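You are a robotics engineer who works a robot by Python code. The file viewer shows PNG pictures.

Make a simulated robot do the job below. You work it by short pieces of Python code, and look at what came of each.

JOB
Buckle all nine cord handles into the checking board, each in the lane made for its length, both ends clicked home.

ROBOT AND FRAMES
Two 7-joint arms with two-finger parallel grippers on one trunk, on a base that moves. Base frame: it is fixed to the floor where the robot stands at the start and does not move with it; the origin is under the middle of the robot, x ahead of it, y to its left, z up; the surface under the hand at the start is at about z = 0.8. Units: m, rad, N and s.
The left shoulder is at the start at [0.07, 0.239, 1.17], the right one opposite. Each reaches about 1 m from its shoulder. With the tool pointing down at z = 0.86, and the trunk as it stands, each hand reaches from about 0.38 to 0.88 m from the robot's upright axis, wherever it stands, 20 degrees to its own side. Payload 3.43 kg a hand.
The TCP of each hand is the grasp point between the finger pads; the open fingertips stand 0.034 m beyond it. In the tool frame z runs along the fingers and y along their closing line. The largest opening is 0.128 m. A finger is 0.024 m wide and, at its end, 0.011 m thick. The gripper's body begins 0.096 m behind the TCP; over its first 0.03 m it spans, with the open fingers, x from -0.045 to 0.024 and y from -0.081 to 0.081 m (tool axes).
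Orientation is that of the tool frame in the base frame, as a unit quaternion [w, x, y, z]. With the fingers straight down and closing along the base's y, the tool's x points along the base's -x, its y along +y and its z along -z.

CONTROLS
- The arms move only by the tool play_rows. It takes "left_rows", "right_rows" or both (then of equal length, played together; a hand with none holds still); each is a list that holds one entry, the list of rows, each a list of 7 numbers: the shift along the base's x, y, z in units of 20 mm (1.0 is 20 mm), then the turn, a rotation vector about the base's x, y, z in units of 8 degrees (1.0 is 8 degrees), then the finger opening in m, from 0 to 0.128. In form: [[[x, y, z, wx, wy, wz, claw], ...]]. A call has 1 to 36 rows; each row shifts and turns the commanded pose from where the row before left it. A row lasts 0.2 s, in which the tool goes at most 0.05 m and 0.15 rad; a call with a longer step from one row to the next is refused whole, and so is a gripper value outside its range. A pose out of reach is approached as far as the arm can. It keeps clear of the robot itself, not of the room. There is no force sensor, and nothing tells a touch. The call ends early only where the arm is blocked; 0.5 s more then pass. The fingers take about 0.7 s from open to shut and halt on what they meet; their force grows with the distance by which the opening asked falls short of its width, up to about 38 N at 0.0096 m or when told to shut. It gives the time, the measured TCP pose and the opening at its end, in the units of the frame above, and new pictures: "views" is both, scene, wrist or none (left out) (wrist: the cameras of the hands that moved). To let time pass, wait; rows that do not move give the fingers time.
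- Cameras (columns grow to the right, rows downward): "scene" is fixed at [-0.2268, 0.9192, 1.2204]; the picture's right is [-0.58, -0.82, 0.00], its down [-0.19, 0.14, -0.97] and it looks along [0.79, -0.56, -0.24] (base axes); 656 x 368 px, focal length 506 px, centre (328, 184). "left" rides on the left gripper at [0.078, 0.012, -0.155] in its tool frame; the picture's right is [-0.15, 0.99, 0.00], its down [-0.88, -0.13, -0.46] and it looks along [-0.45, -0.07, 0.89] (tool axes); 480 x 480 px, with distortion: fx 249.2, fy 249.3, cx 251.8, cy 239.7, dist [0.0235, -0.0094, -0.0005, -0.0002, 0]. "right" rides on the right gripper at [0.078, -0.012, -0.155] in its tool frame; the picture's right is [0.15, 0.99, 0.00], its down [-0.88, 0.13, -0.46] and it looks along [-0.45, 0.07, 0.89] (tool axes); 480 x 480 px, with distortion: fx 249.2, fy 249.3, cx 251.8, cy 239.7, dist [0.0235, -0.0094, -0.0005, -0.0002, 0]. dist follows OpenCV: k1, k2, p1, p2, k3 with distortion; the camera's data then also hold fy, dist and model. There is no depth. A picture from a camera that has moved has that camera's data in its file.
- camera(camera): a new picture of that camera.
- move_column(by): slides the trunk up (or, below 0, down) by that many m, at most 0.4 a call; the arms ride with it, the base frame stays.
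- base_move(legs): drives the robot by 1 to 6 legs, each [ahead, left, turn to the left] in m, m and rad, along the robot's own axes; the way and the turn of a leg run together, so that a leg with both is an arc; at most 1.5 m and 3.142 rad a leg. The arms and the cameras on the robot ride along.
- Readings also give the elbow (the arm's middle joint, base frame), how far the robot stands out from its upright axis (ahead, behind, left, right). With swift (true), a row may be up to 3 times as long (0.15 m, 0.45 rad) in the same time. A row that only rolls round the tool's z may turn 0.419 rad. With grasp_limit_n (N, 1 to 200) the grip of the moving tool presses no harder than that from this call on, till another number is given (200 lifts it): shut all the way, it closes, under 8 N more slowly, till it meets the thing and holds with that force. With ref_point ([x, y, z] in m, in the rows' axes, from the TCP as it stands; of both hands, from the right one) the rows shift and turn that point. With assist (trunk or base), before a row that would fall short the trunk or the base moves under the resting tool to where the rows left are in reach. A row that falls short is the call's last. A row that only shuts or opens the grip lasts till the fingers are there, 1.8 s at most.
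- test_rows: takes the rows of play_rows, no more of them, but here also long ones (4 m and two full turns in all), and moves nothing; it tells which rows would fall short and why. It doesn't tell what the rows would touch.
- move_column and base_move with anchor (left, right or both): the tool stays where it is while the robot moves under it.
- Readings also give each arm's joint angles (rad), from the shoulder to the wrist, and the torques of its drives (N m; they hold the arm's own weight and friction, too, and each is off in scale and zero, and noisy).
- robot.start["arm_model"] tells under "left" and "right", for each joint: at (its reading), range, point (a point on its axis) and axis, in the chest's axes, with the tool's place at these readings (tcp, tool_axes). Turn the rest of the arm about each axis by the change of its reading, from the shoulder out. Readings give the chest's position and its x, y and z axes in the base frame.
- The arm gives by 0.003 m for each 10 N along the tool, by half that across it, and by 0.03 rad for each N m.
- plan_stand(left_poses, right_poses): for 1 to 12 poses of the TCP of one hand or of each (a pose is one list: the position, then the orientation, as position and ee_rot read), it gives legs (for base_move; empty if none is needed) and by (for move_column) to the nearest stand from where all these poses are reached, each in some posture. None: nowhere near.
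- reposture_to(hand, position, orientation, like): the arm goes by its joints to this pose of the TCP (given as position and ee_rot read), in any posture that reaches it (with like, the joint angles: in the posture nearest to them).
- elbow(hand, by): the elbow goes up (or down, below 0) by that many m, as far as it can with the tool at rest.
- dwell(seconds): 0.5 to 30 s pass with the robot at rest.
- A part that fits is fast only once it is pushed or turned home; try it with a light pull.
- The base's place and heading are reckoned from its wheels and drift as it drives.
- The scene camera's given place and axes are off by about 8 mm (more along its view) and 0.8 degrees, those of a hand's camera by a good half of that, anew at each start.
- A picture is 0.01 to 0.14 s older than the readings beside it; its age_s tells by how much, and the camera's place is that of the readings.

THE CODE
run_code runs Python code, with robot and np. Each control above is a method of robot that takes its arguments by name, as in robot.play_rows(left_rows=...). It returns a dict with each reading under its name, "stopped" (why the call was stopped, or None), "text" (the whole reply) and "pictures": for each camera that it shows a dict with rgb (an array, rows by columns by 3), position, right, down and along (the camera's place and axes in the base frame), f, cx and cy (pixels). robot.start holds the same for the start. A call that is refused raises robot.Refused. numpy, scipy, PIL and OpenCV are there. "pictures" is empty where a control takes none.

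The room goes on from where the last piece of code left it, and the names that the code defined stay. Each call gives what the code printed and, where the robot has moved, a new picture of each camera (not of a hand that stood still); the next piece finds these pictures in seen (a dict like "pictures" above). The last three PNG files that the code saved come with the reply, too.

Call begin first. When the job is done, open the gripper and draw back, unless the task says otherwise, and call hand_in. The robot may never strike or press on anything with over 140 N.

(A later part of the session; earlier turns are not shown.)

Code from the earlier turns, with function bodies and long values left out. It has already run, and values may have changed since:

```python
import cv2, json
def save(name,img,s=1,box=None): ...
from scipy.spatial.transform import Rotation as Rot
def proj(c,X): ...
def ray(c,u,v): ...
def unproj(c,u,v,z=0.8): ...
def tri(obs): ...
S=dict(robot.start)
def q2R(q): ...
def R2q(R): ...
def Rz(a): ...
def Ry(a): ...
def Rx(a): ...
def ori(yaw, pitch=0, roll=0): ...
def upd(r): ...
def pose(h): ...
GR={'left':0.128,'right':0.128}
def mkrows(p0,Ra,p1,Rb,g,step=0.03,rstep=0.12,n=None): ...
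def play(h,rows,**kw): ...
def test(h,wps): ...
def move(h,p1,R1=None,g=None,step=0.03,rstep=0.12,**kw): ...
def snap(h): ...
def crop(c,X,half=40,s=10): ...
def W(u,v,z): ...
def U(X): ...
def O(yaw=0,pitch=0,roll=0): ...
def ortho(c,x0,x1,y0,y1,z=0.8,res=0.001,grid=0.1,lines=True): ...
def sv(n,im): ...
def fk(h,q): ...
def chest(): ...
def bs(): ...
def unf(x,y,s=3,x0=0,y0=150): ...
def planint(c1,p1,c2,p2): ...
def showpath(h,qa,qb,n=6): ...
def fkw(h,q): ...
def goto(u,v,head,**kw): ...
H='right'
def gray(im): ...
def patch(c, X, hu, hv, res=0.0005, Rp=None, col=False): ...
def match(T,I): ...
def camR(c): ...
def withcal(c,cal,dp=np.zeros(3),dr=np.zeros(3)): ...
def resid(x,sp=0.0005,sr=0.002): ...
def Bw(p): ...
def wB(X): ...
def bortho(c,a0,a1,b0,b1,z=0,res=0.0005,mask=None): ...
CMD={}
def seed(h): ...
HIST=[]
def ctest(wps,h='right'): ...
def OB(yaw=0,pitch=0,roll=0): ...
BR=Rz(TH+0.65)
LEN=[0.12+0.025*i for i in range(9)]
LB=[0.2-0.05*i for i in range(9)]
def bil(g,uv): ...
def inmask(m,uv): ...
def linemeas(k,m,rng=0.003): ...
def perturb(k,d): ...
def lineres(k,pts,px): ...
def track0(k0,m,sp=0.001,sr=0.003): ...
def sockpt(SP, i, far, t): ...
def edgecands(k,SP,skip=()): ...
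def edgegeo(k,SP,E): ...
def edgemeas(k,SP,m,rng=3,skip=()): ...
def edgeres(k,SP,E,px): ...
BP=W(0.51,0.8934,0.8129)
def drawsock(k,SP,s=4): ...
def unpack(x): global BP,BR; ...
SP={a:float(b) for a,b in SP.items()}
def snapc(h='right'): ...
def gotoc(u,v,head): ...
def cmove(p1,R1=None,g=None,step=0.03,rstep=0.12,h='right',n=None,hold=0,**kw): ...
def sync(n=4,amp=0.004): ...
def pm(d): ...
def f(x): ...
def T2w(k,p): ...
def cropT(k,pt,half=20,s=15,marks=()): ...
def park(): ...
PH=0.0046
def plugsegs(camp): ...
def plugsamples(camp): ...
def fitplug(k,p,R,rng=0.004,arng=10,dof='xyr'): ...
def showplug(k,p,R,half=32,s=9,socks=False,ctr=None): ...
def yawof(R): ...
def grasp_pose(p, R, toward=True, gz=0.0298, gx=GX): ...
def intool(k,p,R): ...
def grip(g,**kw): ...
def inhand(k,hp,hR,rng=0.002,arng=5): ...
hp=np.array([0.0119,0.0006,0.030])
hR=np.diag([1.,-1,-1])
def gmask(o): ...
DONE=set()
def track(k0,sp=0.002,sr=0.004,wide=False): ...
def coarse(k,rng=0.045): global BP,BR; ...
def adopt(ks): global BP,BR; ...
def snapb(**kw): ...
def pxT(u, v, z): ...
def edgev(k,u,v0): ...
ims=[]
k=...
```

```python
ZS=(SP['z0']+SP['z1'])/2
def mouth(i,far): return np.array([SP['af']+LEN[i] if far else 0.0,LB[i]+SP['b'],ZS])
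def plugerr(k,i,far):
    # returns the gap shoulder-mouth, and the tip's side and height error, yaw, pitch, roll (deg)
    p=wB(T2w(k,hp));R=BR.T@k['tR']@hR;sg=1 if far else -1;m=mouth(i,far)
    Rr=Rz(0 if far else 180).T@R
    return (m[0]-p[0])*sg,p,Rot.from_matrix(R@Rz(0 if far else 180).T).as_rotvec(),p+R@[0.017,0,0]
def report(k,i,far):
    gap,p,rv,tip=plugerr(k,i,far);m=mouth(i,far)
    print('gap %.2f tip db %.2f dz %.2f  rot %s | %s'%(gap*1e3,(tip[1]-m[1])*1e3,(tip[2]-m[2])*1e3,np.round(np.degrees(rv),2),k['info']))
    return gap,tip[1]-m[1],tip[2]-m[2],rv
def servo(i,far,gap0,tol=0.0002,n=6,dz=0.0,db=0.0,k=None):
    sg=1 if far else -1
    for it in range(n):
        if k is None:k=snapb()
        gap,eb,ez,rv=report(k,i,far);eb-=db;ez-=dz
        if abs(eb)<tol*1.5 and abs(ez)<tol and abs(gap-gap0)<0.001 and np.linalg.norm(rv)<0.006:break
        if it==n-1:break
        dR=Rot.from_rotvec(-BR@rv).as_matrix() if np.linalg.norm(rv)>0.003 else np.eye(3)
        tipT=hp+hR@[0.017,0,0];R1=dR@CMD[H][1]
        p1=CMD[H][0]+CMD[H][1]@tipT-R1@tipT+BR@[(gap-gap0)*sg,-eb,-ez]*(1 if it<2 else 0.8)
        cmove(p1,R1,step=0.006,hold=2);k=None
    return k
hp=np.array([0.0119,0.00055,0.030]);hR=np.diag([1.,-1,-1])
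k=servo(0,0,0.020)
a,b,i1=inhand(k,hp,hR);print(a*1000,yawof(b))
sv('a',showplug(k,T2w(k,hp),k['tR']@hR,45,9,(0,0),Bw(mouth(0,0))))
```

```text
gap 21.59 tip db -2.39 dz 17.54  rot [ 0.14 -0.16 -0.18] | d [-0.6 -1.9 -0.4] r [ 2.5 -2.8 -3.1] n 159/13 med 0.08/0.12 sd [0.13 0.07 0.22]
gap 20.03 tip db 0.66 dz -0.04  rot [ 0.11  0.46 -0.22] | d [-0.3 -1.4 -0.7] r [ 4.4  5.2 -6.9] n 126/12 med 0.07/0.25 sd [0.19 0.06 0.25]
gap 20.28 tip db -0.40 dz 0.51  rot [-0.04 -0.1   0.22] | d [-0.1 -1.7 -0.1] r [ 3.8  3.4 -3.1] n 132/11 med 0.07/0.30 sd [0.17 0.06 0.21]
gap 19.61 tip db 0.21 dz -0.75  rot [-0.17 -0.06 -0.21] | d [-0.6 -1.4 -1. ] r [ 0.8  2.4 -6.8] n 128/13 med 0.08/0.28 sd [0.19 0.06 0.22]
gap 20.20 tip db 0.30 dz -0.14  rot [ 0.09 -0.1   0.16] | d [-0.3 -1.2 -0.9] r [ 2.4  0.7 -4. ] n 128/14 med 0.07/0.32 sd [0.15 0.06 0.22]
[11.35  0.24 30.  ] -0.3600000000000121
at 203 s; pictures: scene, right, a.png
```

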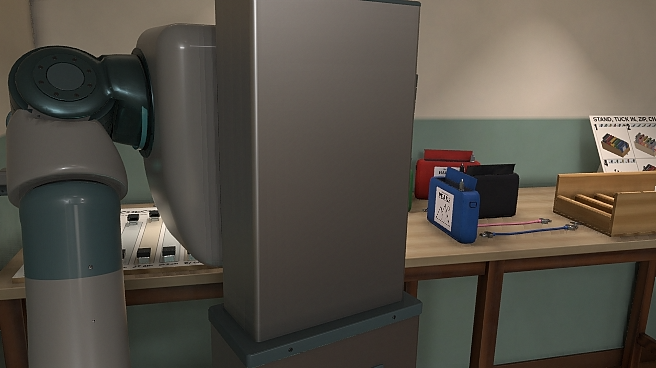

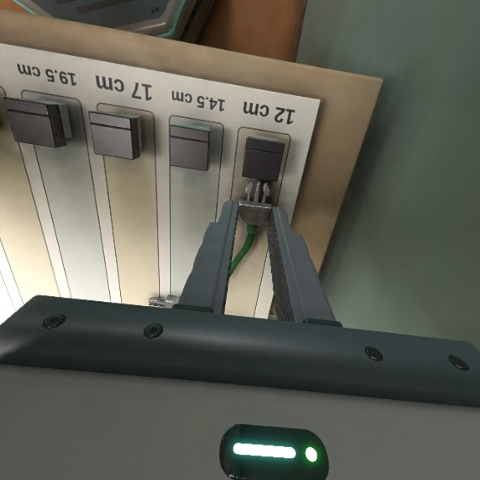

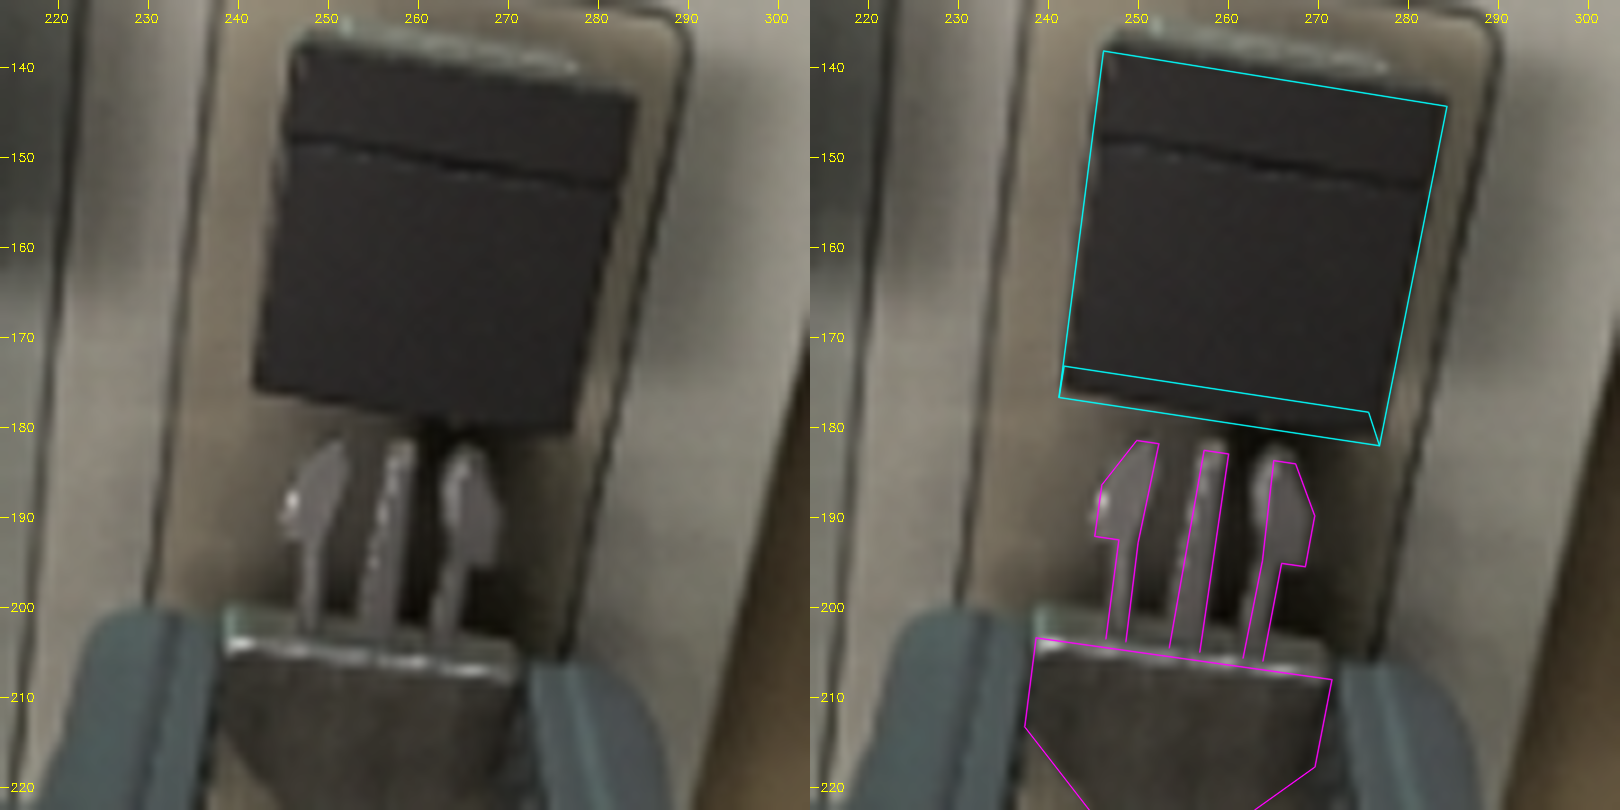

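```python
import inspect
def edgemeas(k,SP,m,rng=3,skip=()):
    E=edgecands(k,SP,skip)
    if len(E)==0:return E,np.zeros((0,2))
    p,t,n=edgegeo(k,SP,E);ok=inmask(m,p);E,p,t,n=E[ok],p[ok],t[ok],n[ok]
    if len(E)==0:return E,np.zeros((0,2))
    g=gray(k['rgb']);offs=np.arange(-rng-2,rng+2.01,0.25);prof=0
    for dt in(-1.5,-.75,0,.75,1.5): prof=prof+bil(g,p[:,None]+offs[None,:,None]*n[:,None]+dt*t[:,None])/5
    gr=prof[:,10:-6]-prof[:,6:-10];j=np.clip(gr.argmax(1),1,gr.shape[1]-2);i=np.arange(len(j))
    sub=np.clip((gr[i,j-1]-gr[i,j+1])/(2*(gr[i,j-1]-2*gr[i,j]+gr[i,j+1])-1e-9),-1,1)
    o=offs[8:-8][j]+sub*0.25
    good=(prof[i,j+16]-prof[i,j]>np.maximum(22,0.35*prof[i,j]))&(np.abs(o)<rng-0.3)&(prof[i,j]<140)
    return E[good],(p+o[:,None]*n)[good]
def adv(i,far,d,db=0,dz=0,step=0.003):
    sg=1 if far else -1
    cmove(CMD[H][0]+BR@[sg*d,db,dz],step=step,hold=2);k=snapb();report(k,i,far);print('   torq',S['right_joint torques'],S['right_opening']);return k
def vw(k,i,far,half=36,s=8): return showplug(k,T2w(k,hp),k['tR']@hR,half,s,(i,far),T2w(k,hp+hR@[0.008,0,0]))
k=snapb();report(k,0,0)
ims=[]
for d in(0.003,0.003):
    k=adv(0,0,d);ims.append(vw(k,0,0))
sv('a',np.vstack(ims))
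```

```text
gap 20.22 tip db 0.31 dz -0.22  rot [ 0.07 -0.1   0.14] | d [-0.3 -1.1 -1. ] r [ 2.1  0.7 -4.2] n 128/41 med 0.07/0.26 sd [0.13 0.06 0.21]
gap 17.70 tip db 0.38 dz 0.34  rot [-0.02 -0.14  0.12] | d [ 0.1 -1.  -0.4] r [ 0.4 -0.  -4.6] n 125/38 med 0.08/0.32 sd [0.15 0.06 0.23]
   torq [27.23, -0.66, 9.41, -2.23, -0.03, -0.03, 0.11] 0.0246
gap 15.21 tip db -0.39 dz -0.13  rot [ 0.05 -0.15  0.02] | d [ 0.6 -1.9 -0.9] r [ 1.7 -0.3 -6.4] n 125/38 med 0.07/0.21 sd [0.11 0.06 0.22]
   torq [25.98, -1.61, 9.26, -2.54, 0.47, 0.01, -0.12] 0.0246
at 204 s; pictures: scene, right, a.png
```

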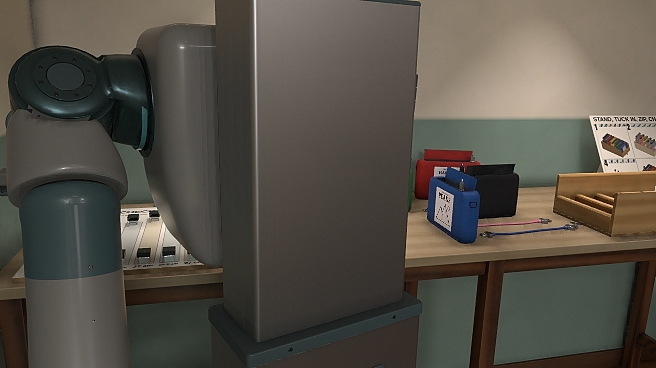

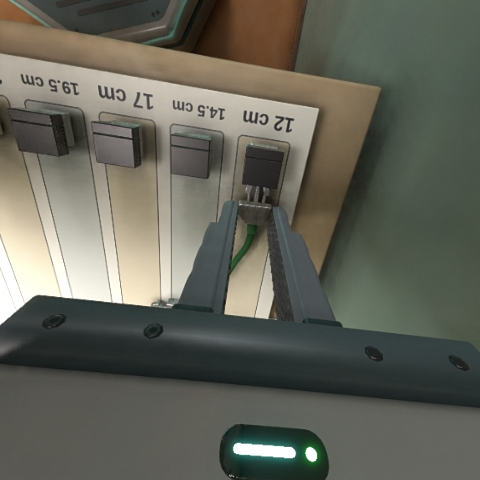

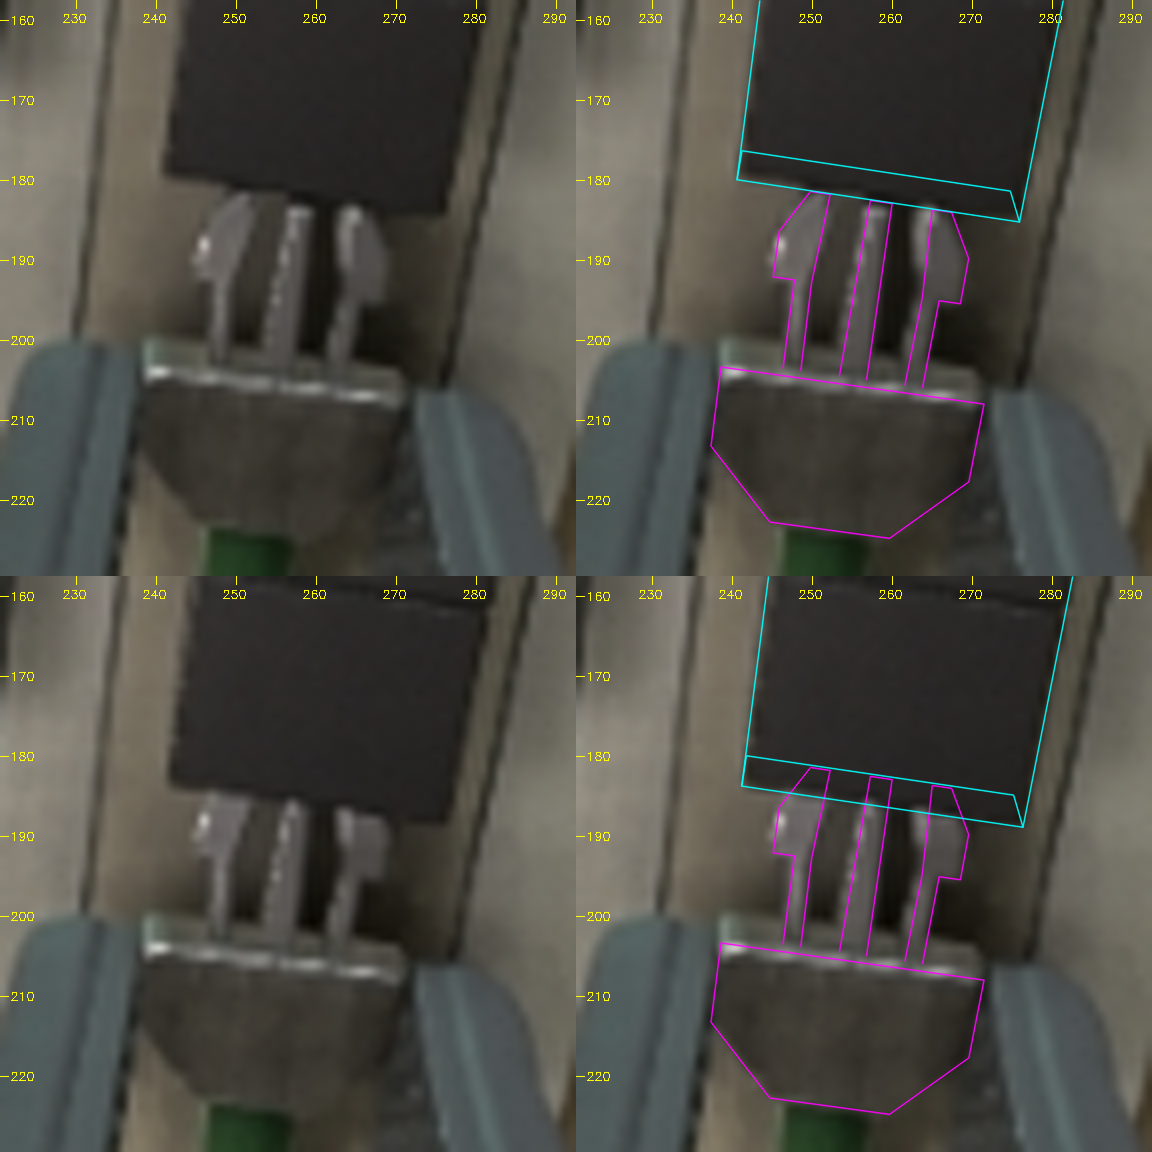

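```python
ims=[]
for d in(0.004,0.004,0.004):
    k=adv(0,0,d);ims.append(vw(k,0,0,30,7))
    if k['d'][:3]@BR[:,0]>0.003:break
sv('a',np.vstack(ims))
```

```text
gap 11.70 tip db 0.29 dz 0.65  rot [ 0.04 -0.21  0.02] | d [ 1.1 -1.2 -0.1] r [ 1.5 -1.3 -6.4] n 119/33 med 0.09/0.19 sd [0.12 0.07 0.26]
   torq [23.36, -2.42, 8.9, -0.95, 0.93, -0.27, 0.09] 0.0246
gap 7.77 tip db 0.45 dz 0.80  rot [ 0.01 -0.24  0.04] | d [ 1.1 -1.   0.1] r [ 1.  -1.8 -6. ] n 117/31 med 0.09/0.16 sd [0.14 0.07 0.26]
   torq [24.38, -2.29, 8.92, -0.84, 0.68, -0.3, -0.02] 0.0246
gap 6.05 tip db 0.48 dz 0.93  rot [ 0.04 -0.47 -0.08] | d [ 3.3 -1.1  0.3] r [ 1.4 -5.9 -8.2] n 116/25 med 0.08/0.09 sd [0.14 0.09 0.28]
   torq [23.46, -4.34, 9.55, -0.09, 1.49, -0.54, 0.08] 0.0246
at 207 s; pictures: scene, right, a.png
```

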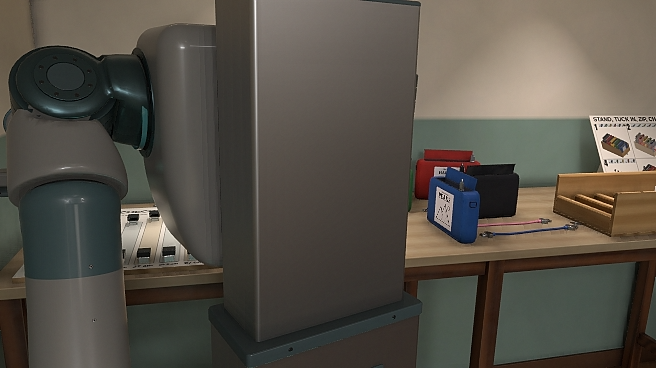

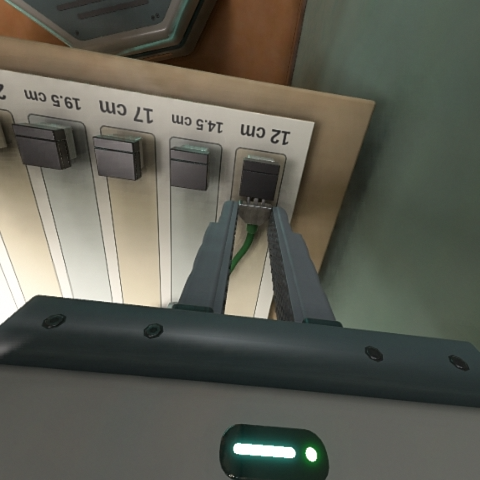

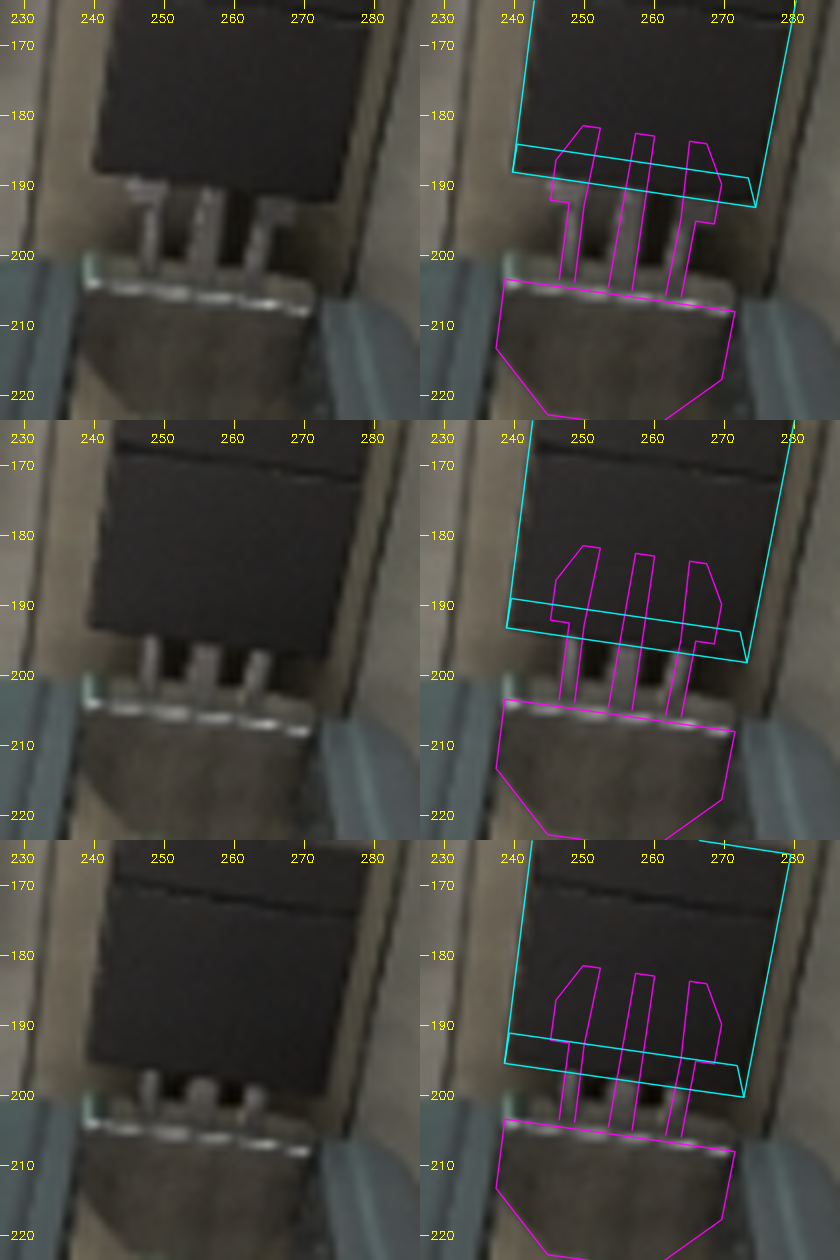

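```python
ims=[]
for d in(0.003,0.003,0.003,0.003):
    k=adv(0,0,d,dz=-0.0002);ims.append(vw(k,0,0,22,7))
    if plugerr(k,0,0)[0]<0.0005:break
sv('a',np.vstack(ims))
```

```text
gap -3.03 tip db 0.47 dz 1.05  rot [ 0.18 -0.74 -0.2 ] | d [-2.9 -1.2  0.8] r [  3.9 -10.5 -10.2] n 109/15 med 0.06/0.07 sd [0.23 0.12 0.32]
   torq [22.93, -6.46, 10.85, 1.64, 2.36, -0.47, 0.08] 0.0246
at 208 s; pictures: scene, a.png
```

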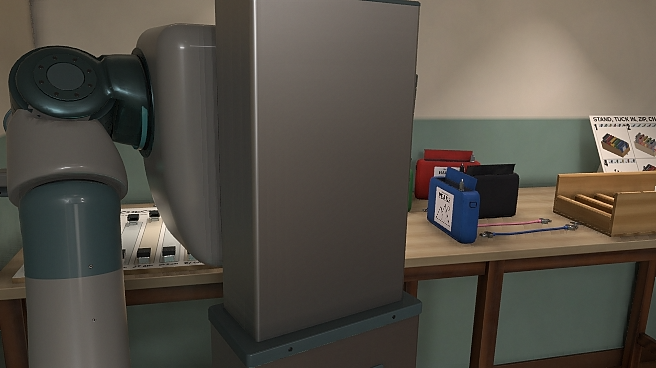

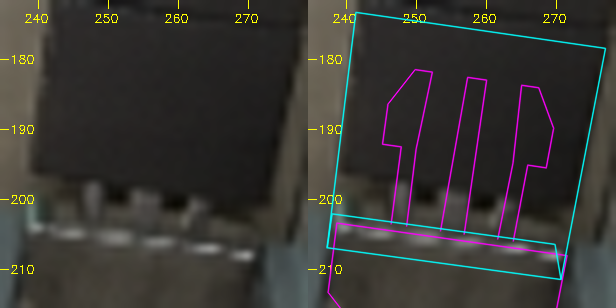

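```python
def snapb(wide=True):
    k=snapc();kk=track(k,wide=wide)
    d=np.r_[kk['tp']-CMD[H][0],Rot.from_matrix(kk['tR']@CMD[H][1].T).as_rotvec()];kk['d']=d
    kk['info']='lag %s %s | '%(np.round(BR.T@d[:3]*1e3,1),np.round(BR.T@d[3:]*1e3,1))+kk['info'].split(' n ')[1]
    return kk
k=snapb();report(k,0,0)
ims=[]
for d in(0.003,0.003,0.003,0.003):
    k=adv(0,0,d,dz=-0.0002);ims.append(vw(k,0,0,22,7))
    if plugerr(k,0,0)[0]<0.0005:break
sv('a',np.vstack(ims))
```

```text
gap 5.32 tip db 0.32 dz 0.71  rot [ 0.14 -0.83 -0.13] | lag [ 5.4 -1.3  0.5] [  3.3 -12.2  -9. ] | 116/34 med 0.07/0.13 sd [0.12 0.08 0.27]
track err [ 0.0066 -0.0027 -0.0003] [-0.2349 -1.1093 -0.2301] None time_s: 208.8
left_position: [0.5187, 0.8795, 0.4838]
left_ee_rot: [0.028, -0.676, 0.736, 0.027]
left_opening: 0.1281
left_joint angles: [-0.653, 0.073, 0.023, 2.054, -0.007, -1.398, 1.538]
left_joint torques: [-7.31, 0.21, 0.12, 5.06, -0.02, -0.22, -0.17]
left_elbow: [0.1857, 0.8722, 0.81]
right_position: [0.8739, 0.8524, 0.8619]
right_ee_rot: [0.011, 0.168, 0.986, -0.001]
right_opening: 0.0246
right_joint angles: [1.648, -0.38, -1.885, 1.152, -1.386, 1.292, -1.328]
right_joint torques: [20.37, -9.86, 11.51, 3.63, 3.53, -0.95, 0.07]
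right_elbow: [0.7966, 0.532, 1.1878]
right joints allow a turn about the tool's z of: [4.363, -1.571]
trunk travel left (down, up): [-0.648, 0.292]
robot x, y, heading: [0.3466, 0.5979, -0.022]
stands out: [0.567, 0.299, 0.34, 0.316]
chest position: [0.3507, 0.5964, 1.1674]
chest axes: [[0.9997, -0.0241, -0.0034], [0.0241, 0.9997, -0.001], [0.0035, 0.0009, 1.0]]
Traceback (most recent call last):
  File "code43", line 10, in <module>
    k=adv(0,0,d,dz=-0.0002);ims.append(vw(k,0,0,22,7))
  File "code40", line 17, in adv
    cmove(CMD[H][0]+BR@[sg*d,db,dz],step=step,hold=2);k=snapb();report(k,i,far);print('   torq',S['right_joint torques'],S['right_opening']);return k
    ~~~~~^^^^^^^^^^^^^^^^^^^^^^^^^^^^^^^^^^^^^^^^^^^^
  File "code25", line 15, in cmove
    raise RuntimeError('move fell short')
RuntimeError: move fell short
at 209 s; pictures: scene
```

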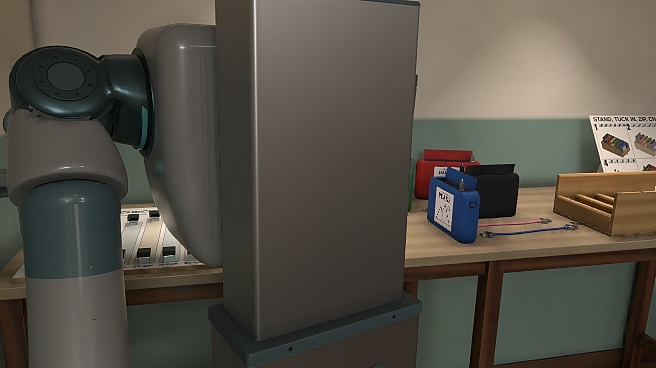

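```python
e=HIST[-1];CMD[H]=[pose(H)[0]-e[:3],Rot.from_rotvec(e[3:]).as_matrix().T@pose(H)[1]]
def cmove(p1,R1=None,g=None,step=0.03,rstep=0.12,h='right',n=None,hold=0,tol=0.006,**kw):
    p,R=CMD[h]
    if R1 is None:R1=R
    if g is not None:GR[h]=g
    rows=mkrows(p,R,p1,R1,GR[h],step,rstep,n)+[[0,0,0,0,0,0,GR[h]]]*hold
    r=play(h,rows,**kw)
    CMD[h]=[np.array(p1,float),R1.copy()]
    p2,R2=pose(h);e=p2-p1;er=Rot.from_matrix(R2@R1.T).as_rotvec()
    HIST.append(np.r_[e,er])
    if np.linalg.norm(e)>tol or np.linalg.norm(er)>tol*5 or r['stopped']:
        print('track err',e,np.degrees(er),r['stopped'],r['text'])
        raise RuntimeError('move fell short (CMD not reseeded)')
    return r
def adv(i,far,d,db=0,dz=0,step=0.003):
    sg=1 if far else -1
    cmove(CMD[H][0]+BR@[sg*d,db,dz],step=step,hold=2,tol=0.03);k=snapb();report(k,i,far);print('   torq',S['right_joint torques'],S['right_opening']);return k
k=snapb();report(k,0,0);ims=[vw(k,0,0,26,7)]
k=adv(0,0,0.003,dz=-0.0003);ims.append(vw(k,0,0,26,7))
sv('a',np.vstack(ims))
```

```text
gap 4.27 tip db 0.25 dz 0.70  rot [ 0.07 -1.19 -0.16] | lag [ 7.1 -1.3  0.9] [  2.1 -18.3  -9.5] | 116/33 med 0.08/0.15 sd [0.14 0.08 0.27]
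gap 0.04 tip db 0.50 dz 0.88  rot [ 0.01 -1.08 -0.08] | lag [ 6.  -1.   1.3] [  1.  -16.4  -8.1] | 110/37 med 0.06/0.11 sd [0.11 0.09 0.28]
   torq [19.41, -7.96, 11.7, 2.66, 3.23, -1.06, 0.01] 0.0246
at 210 s; pictures: scene, right, a.png
```

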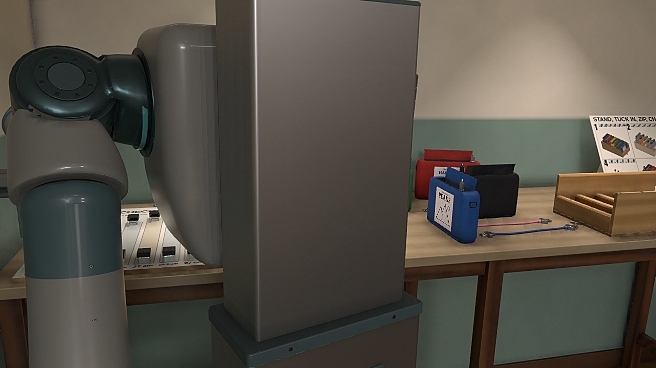

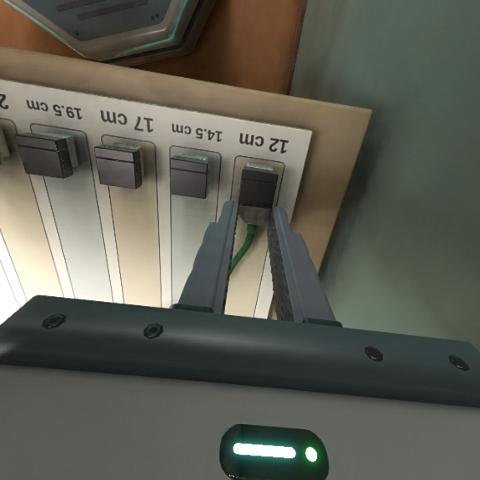

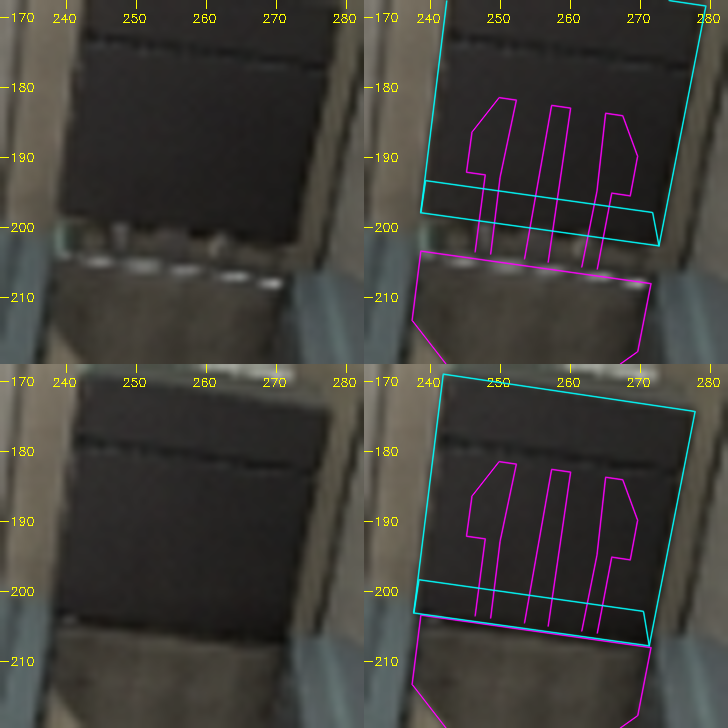

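```python
k=adv(0,0,0.002);ims=[vw(k,0,0,26,7)]
k=adv(0,0,-0.013);ims.append(vw(k,0,0,26,7))
sv('a',np.vstack(ims))
```

```text
gap -0.05 tip db 0.50 dz 0.85  rot [ 0.07 -1.25 -0.27] | lag [ 7.8 -1.2  1.4] [  2.1 -19.5 -11.4] | 111/38 med 0.06/0.17 sd [0.12 0.09 0.27]
   torq [19.5, -9.84, 11.26, 4.28, 3.72, -1.11, -0.12] 0.0246
gap 0.02 tip db 0.53 dz 1.06  rot [-0.12  0.3   0.13] | lag [-4.3 -0.8  0.8] [-1.3  7.6 -4.4] | 109/34 med 0.07/0.18 sd [0.13 0.09 0.28]
   torq [26.98, 3.07, 7.32, -5.06, -1.36, -0.22, -0.08] 0.0246
at 212 s; pictures: scene, a.png
```

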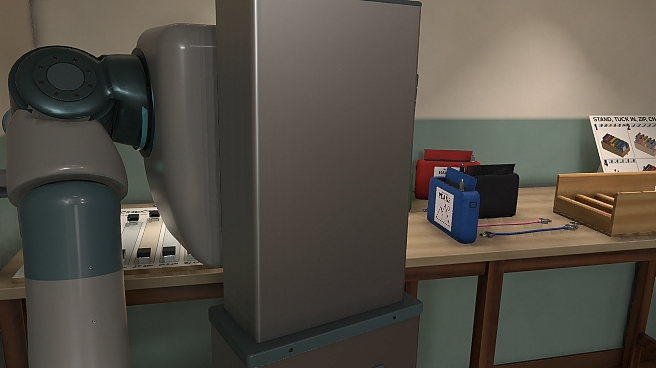

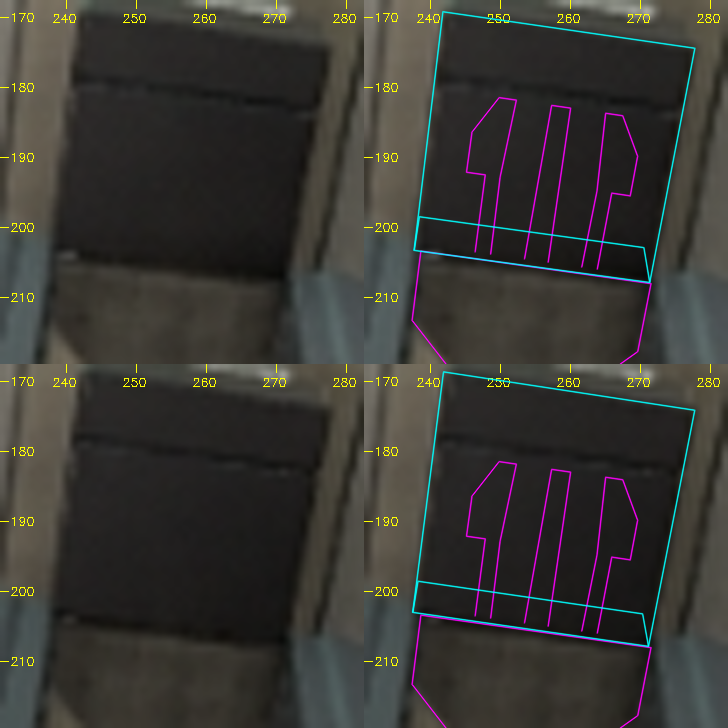

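```python
def release(i,far,k,g=0.037):
    lag=BR.T@k['d'][:3];cmove(CMD[H][0]+BR@[lag[0],0,0],step=0.004,hold=1,tol=0.03)
    grip(g);DONE.add((i,far));cmove(CMD[H][0]+[0,0,0.035],step=0.012)
release(0,0,k)
cmove(Bw([0.13,0.12,0.14]),OB(0),g=0.10,hold=2);k=snapb();print(k['info'])
def bview(k,a0=-0.05,a1=0.42,b0=-0.26,b1=0.26,z=0.009,res=0.0005,grid=0.05):
    im=bortho(k,a0,a1,b0,b1,z,res)
    for g in np.arange(np.ceil(a0/grid)*grid,a1,grid):
        r=int(round((a1-g)/res));cv2.line(im,(0,r),(12,r),(255,0,0),1);cv2.putText(im,'%.2f'%g,(14,r+4),0,0.42,(255,0,0),1)
    for g in np.arange(np.ceil(b0/grid)*grid,b1,grid):
        r=int(round((b1-g)/res));cv2.line(im,(r,0),(r,12),(255,0,0),1);cv2.putText(im,'%.2f'%g,(r-14,26),0,0.42,(255,0,0),1)
    return im
sv('a',bview(k,-0.04,0.24,0.03,0.25,res=0.0003,grid=0.02))
```

```text
lag [-0.3  1.  -0. ] [ 3.5 -0.2 -5.6] | 387/93 med 0.07/0.17 sd [0.11 0.07 0.08]
at 216 s; pictures: scene, right, a.png
```

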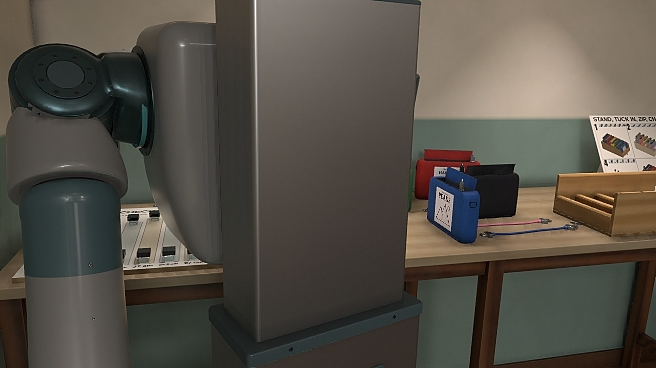

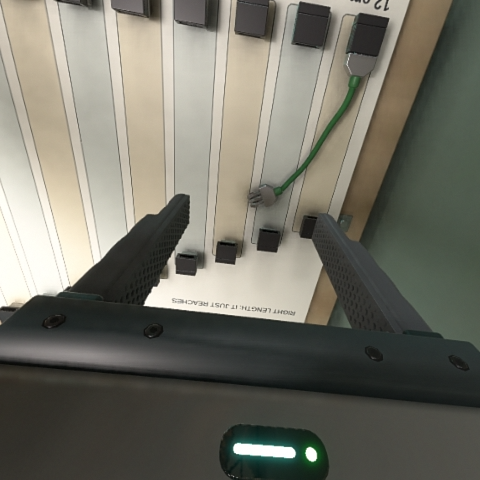

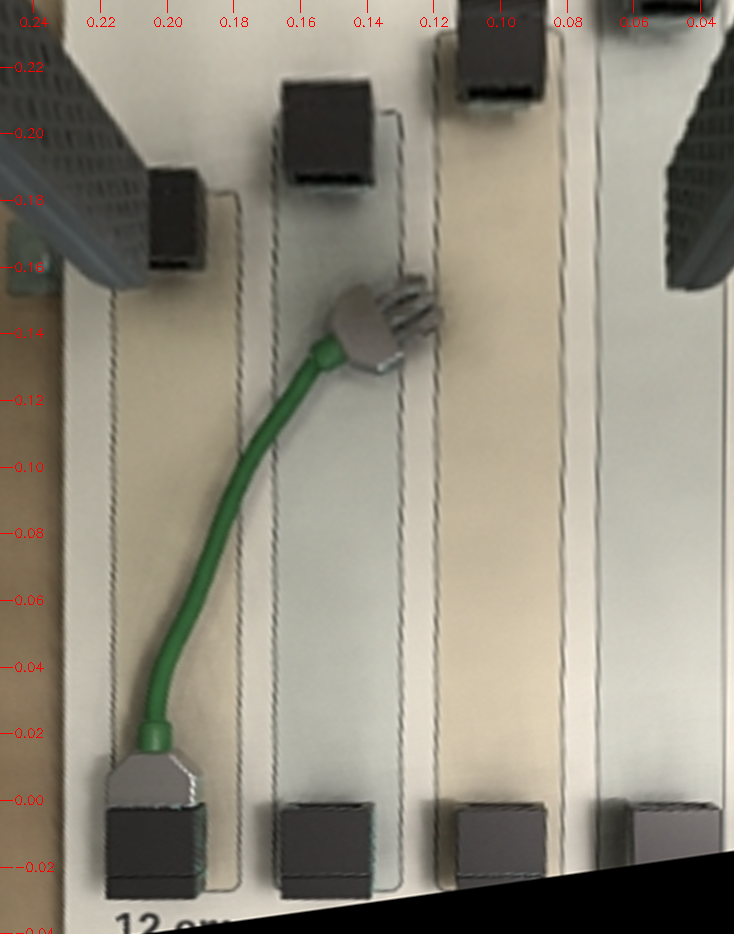

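```python
def fit6(ks,p,R,free=(0,1,2,3,4,5),iters=5,sig=(0.8,0.8,0.8,4,5,3),N=1500,seed_=0):
    rs=np.random.RandomState(seed_);pre=[]
    for k in ks:
        camp=R.T@(k['position']-p);pre.append((k,)+plugsamples(camp)+(np.sqrt(cv2.GaussianBlur(k['rgb'].astype(np.float32),(0,0),0.5)+4),np.linalg.norm(camp)/249*0.6))
    c0=np.array([-0.002,0,0])
    def score(D):
        Rs=Rot.from_rotvec(np.radians(D[:,3:])).as_matrix();tot=0
        for k,P_,N_,Wt,g,px in pre:
            o=[]
            for sg in(1,-1):
                X=np.einsum('nij,mj->nmi',Rs,P_+sg*px*N_-c0)+c0+D[:,None,:3]/1000
                uv=proj(k,p+X@R.T).astype(np.float32);o.append(cv2.remap(g,uv[...,0],uv[...,1],cv2.INTER_CUBIC))
            tot=tot+(np.sqrt(np.linalg.norm(o[0]-o[1],axis=-1)+0.3)*Wt).sum(1)/Wt.sum()
        return tot/len(pre)
    m=np.zeros(6);f=np.zeros(6);f[list(free)]=1;C=np.diag((np.array(sig)*f*1.5)**2)
    for it in range(iters*2):
        D=rs.multivariate_normal(m,C,N)*f;sc=score(D);el=D[np.argsort(-sc)[:N//25]];m=el.mean(0);C=np.cov(el.T)*1.5+np.diag(f*1e-3)
    Rn=R@Rot.from_rotvec(np.radians(m[3:])).as_matrix()
    return p+R@(m[:3]/1000+c0)-Rn@c0,Rn,float(score(m[None])[0])
def desc(p,R,s=0):
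    e=Rot.from_matrix(BR.T@R).as_euler('ZYX',degrees=True);print('plug',np.round(wB(p)*1e3,1),'yaw %.1f pitch(nose down) %.1f roll %.1f score %.2f'%(e[0],e[1],e[2],s))
pp,pR,s_=fitplug(k,Bw([0.144,0.136,PH]),BR@Rz(-58),0.005,12);desc(pp,pR,s_)
gp,gR=grasp_pose(pp,pR,False)
cmove(gp+[0,0,0.04],gR,g=0.06,hold=2);ka=snapb();print(ka['info'])
cmove(Bw([0.165,0.14,0.085]),OB(0,40),hold=2);kb=snapb();print(kb['info'])
p6,R6,s6=fit6([k,ka,kb],pp,pR);desc(p6,R6,s6)
sv('a',np.vstack([showplug(q,p6,R6,36,7) for q in(ka,kb)]))
```

```text
plug [144.6 135.    4.6] yaw -60.3 pitch(nose down) 0.0 roll 0.0 score 1.22
lag [ 0.9  1.  -0.5] [-0.7  1.  -3.2] | 202/90 med 0.04/0.12 sd [0.12 0.05 0.1 ]
lag [ 0.9 -1.5 -0.3] [ 5.7  1.2 -3.3] | 215/87 med 0.08/0.09 sd [0.17 0.05 0.06]
plug [144.6 135.    4.9] yaw -60.9 pitch(nose down) -0.0 roll 1.3 score 1.56
at 221 s; pictures: scene, right, a.png
```

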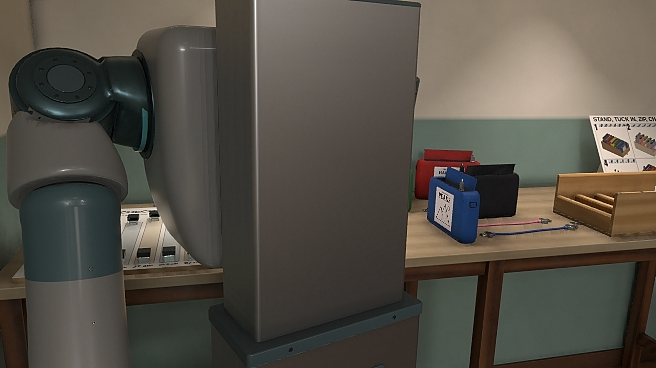

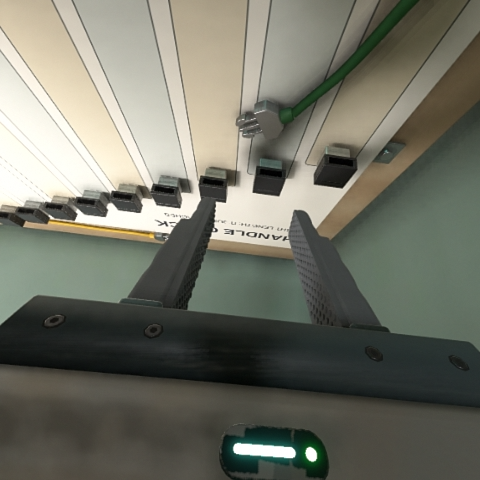

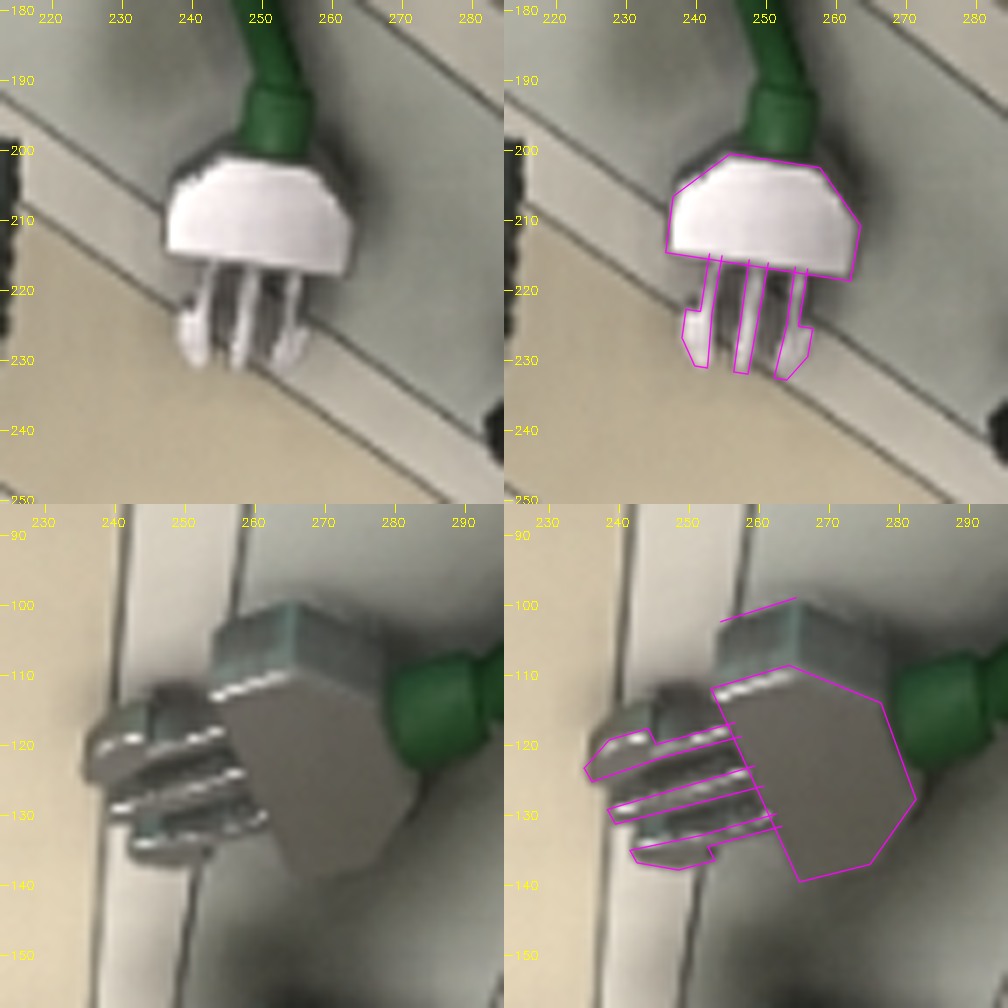

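```python
def toolservo(gp,gR,tol=0.0005,n=4,k=None):
    for it in range(n):
        if k is None:k=snapb()
        e=gp-k['tp'];rv=Rot.from_matrix(gR@k['tR'].T).as_rotvec()
        if (np.abs(e).max()<tol and np.linalg.norm(rv)<0.007) or it==n-1:break
        cmove(CMD[H][0]+e*(1 if it==0 else 0.8),Rot.from_rotvec(rv*0.8).as_matrix()@CMD[H][1],step=0.006,hold=2);k=None
    print('tool err',np.round(BR.T@e*1e3,2),np.round(np.degrees(rv),2),k['info']);return k
def graspB(pp,pR,toward=False,g=0.040,gz=0.0302,gx=None):
    global hp,hR
    if gx is None:gx=0.0126 if toward else 0.0134
    gp,gR=grasp_pose(pp,pR,toward,gz,gx);gp=gp-gR@[0,0.0003,0]
    cmove(gp+[0,0,0.04],gR,g=g,hold=1);cmove(gp+[0,0,0.013],gR,hold=2);k=snapb()
    pp,pR,s=fitplug(k,pp,pR,0.002,5);desc(pp,pR,s);i0=showplug(k,pp,pR,28,7)
    gp,gR=grasp_pose(pp,pR,toward,gz,gx);gp=gp-gR@[0,0.0003,0]
    k=toolservo(gp+[0,0,0.002],gR,0.0007,2,k);k=toolservo(gp,gR,0.0005,3,k)
    print('opening',grip(0.0));play(H,[[0,0,0,0,0,0,0]]*2);k=snapb()
    p2,R2,s=fitplug(k,pp,pR,0.002,5);desc(p2,R2,s);a,b=intool(k,p2,R2)
    hp=np.array([a[0],0.0003,a[2]]);hR=np.diag([1.,-1,-1]) if toward else np.diag([-1.,1,-1])
    pit=Rot.from_matrix(b@hR.T).as_rotvec();hR=Rot.from_rotvec([0,pit[1],0]).as_matrix()@hR
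    print('in hand',a*1e3,np.degrees(pit),k['open'])
    sv('a',np.vstack([i0,showplug(k,T2w(k,hp),k['tR']@hR,28,7)]));return k
pp,pR=Bw([0.1446,0.135,PH]),BR@Rz(-60.5)
gp,gR=grasp_pose(pp,pR,False)
print(ctest([(gp,gR),(Bw([0.12,0.2,0.048]),OB(0)),(Bw([0.155,0.2,0.048]),OB(0))]))
k=graspB(pp,pR)
```

```text
every row is in reach
plug [144.6 134.8   4.6] yaw -61.5 pitch(nose down) 0.0 roll 0.0 score 1.92
tool err [-0.22  0.54 -0.52] [ 0.15  0.09 -0.23] lag [-0.5 -0.1 -0.6] [-1.7 -6.1 -3.1] | 166/49 med 0.06/0.13 sd [0.1  0.04 0.1 ]
tool err [ 0.08  0.21 -0.09] [-0.18  0.25  0.3 ] lag [-0.4  0.3 -0.4] [ 1.7 -3.9 -6.2] | 159/50 med 0.05/0.12 sd [0.09 0.04 0.09]
opening 0.0248
plug [144.9 134.1   4.6] yaw -60.7 pitch(nose down) 0.0 roll 0.0 score 1.72
in hand [-13.3923   0.6081  30.0363] [ 0.2113 -0.0776 -1.1258] 0.0248
at 228 s; pictures: scene, right, a.png
```

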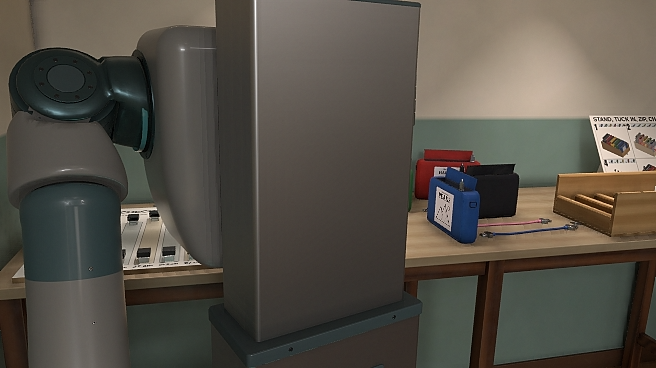

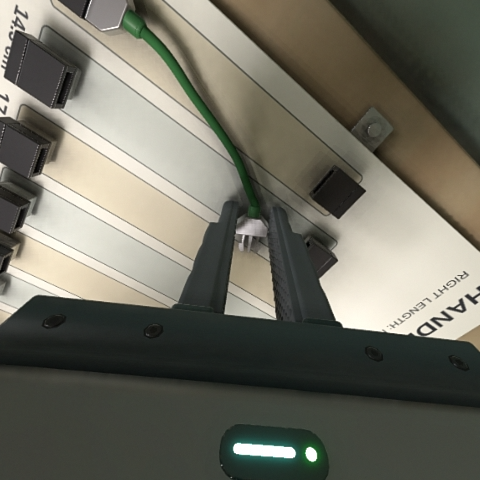

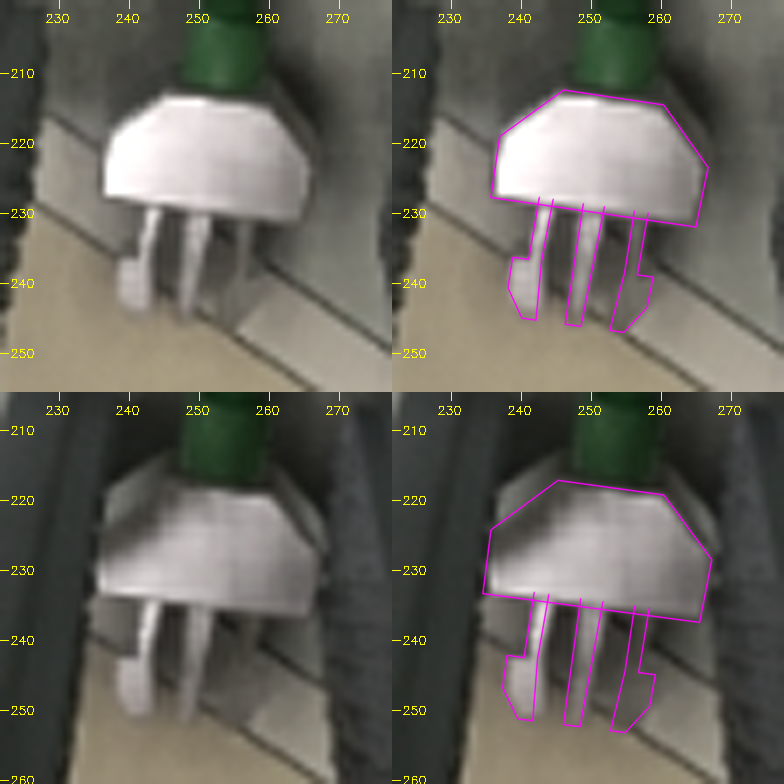

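```python
def toplug(a,b,z,yaw,**kw):
    Rp=BR@Rz(yaw);Rt=Rp@hR.T
    return cmove(Bw([a,b,z])-Rt@hp,Rt,**kw)
hp[1]=0.0005
toplug(0.140,0.142,0.016,-52,step=0.005)
toplug(0.130,0.165,0.019,-28,step=0.006,rstep=0.08)
toplug(0.134,0.200,0.018,0,step=0.006,rstep=0.08,hold=2)
k=servo(0,1,0.020,n=4,tol=0.0003);print(S['right_joint angles'])
sv('a',vw(k,0,1))
```

```text
gap 23.39 tip db -1.26 dz 0.52  rot [-0.11 -0.06 -0.17] | lag [ 0.3 -0.9  0.4] [-2. -1. -3.] | 215/15 med 0.09/0.08 sd [0.11 0.05 0.13]
gap 19.86 tip db -0.32 dz -0.82  rot [-0.14 -0.02 -0.12] | lag [ 0.4 -1.1 -0.4] [-4.5 -1.4 -5. ] | 218/11 med 0.09/0.08 sd [0.26 0.05 0.19]
gap 20.07 tip db 0.09 dz 0.13  rot [ 0.28 -0.13 -0.12] | lag [ 0.3 -1.1 -0.3] [ 0.4 -3.7 -7.1] | 217/11 med 0.09/0.08 sd [0.26 0.05 0.19]
[1.52, -0.356, -1.723, 0.806, -1.515, 1.433, -1.663]
at 234 s; pictures: scene, right, a.png
```

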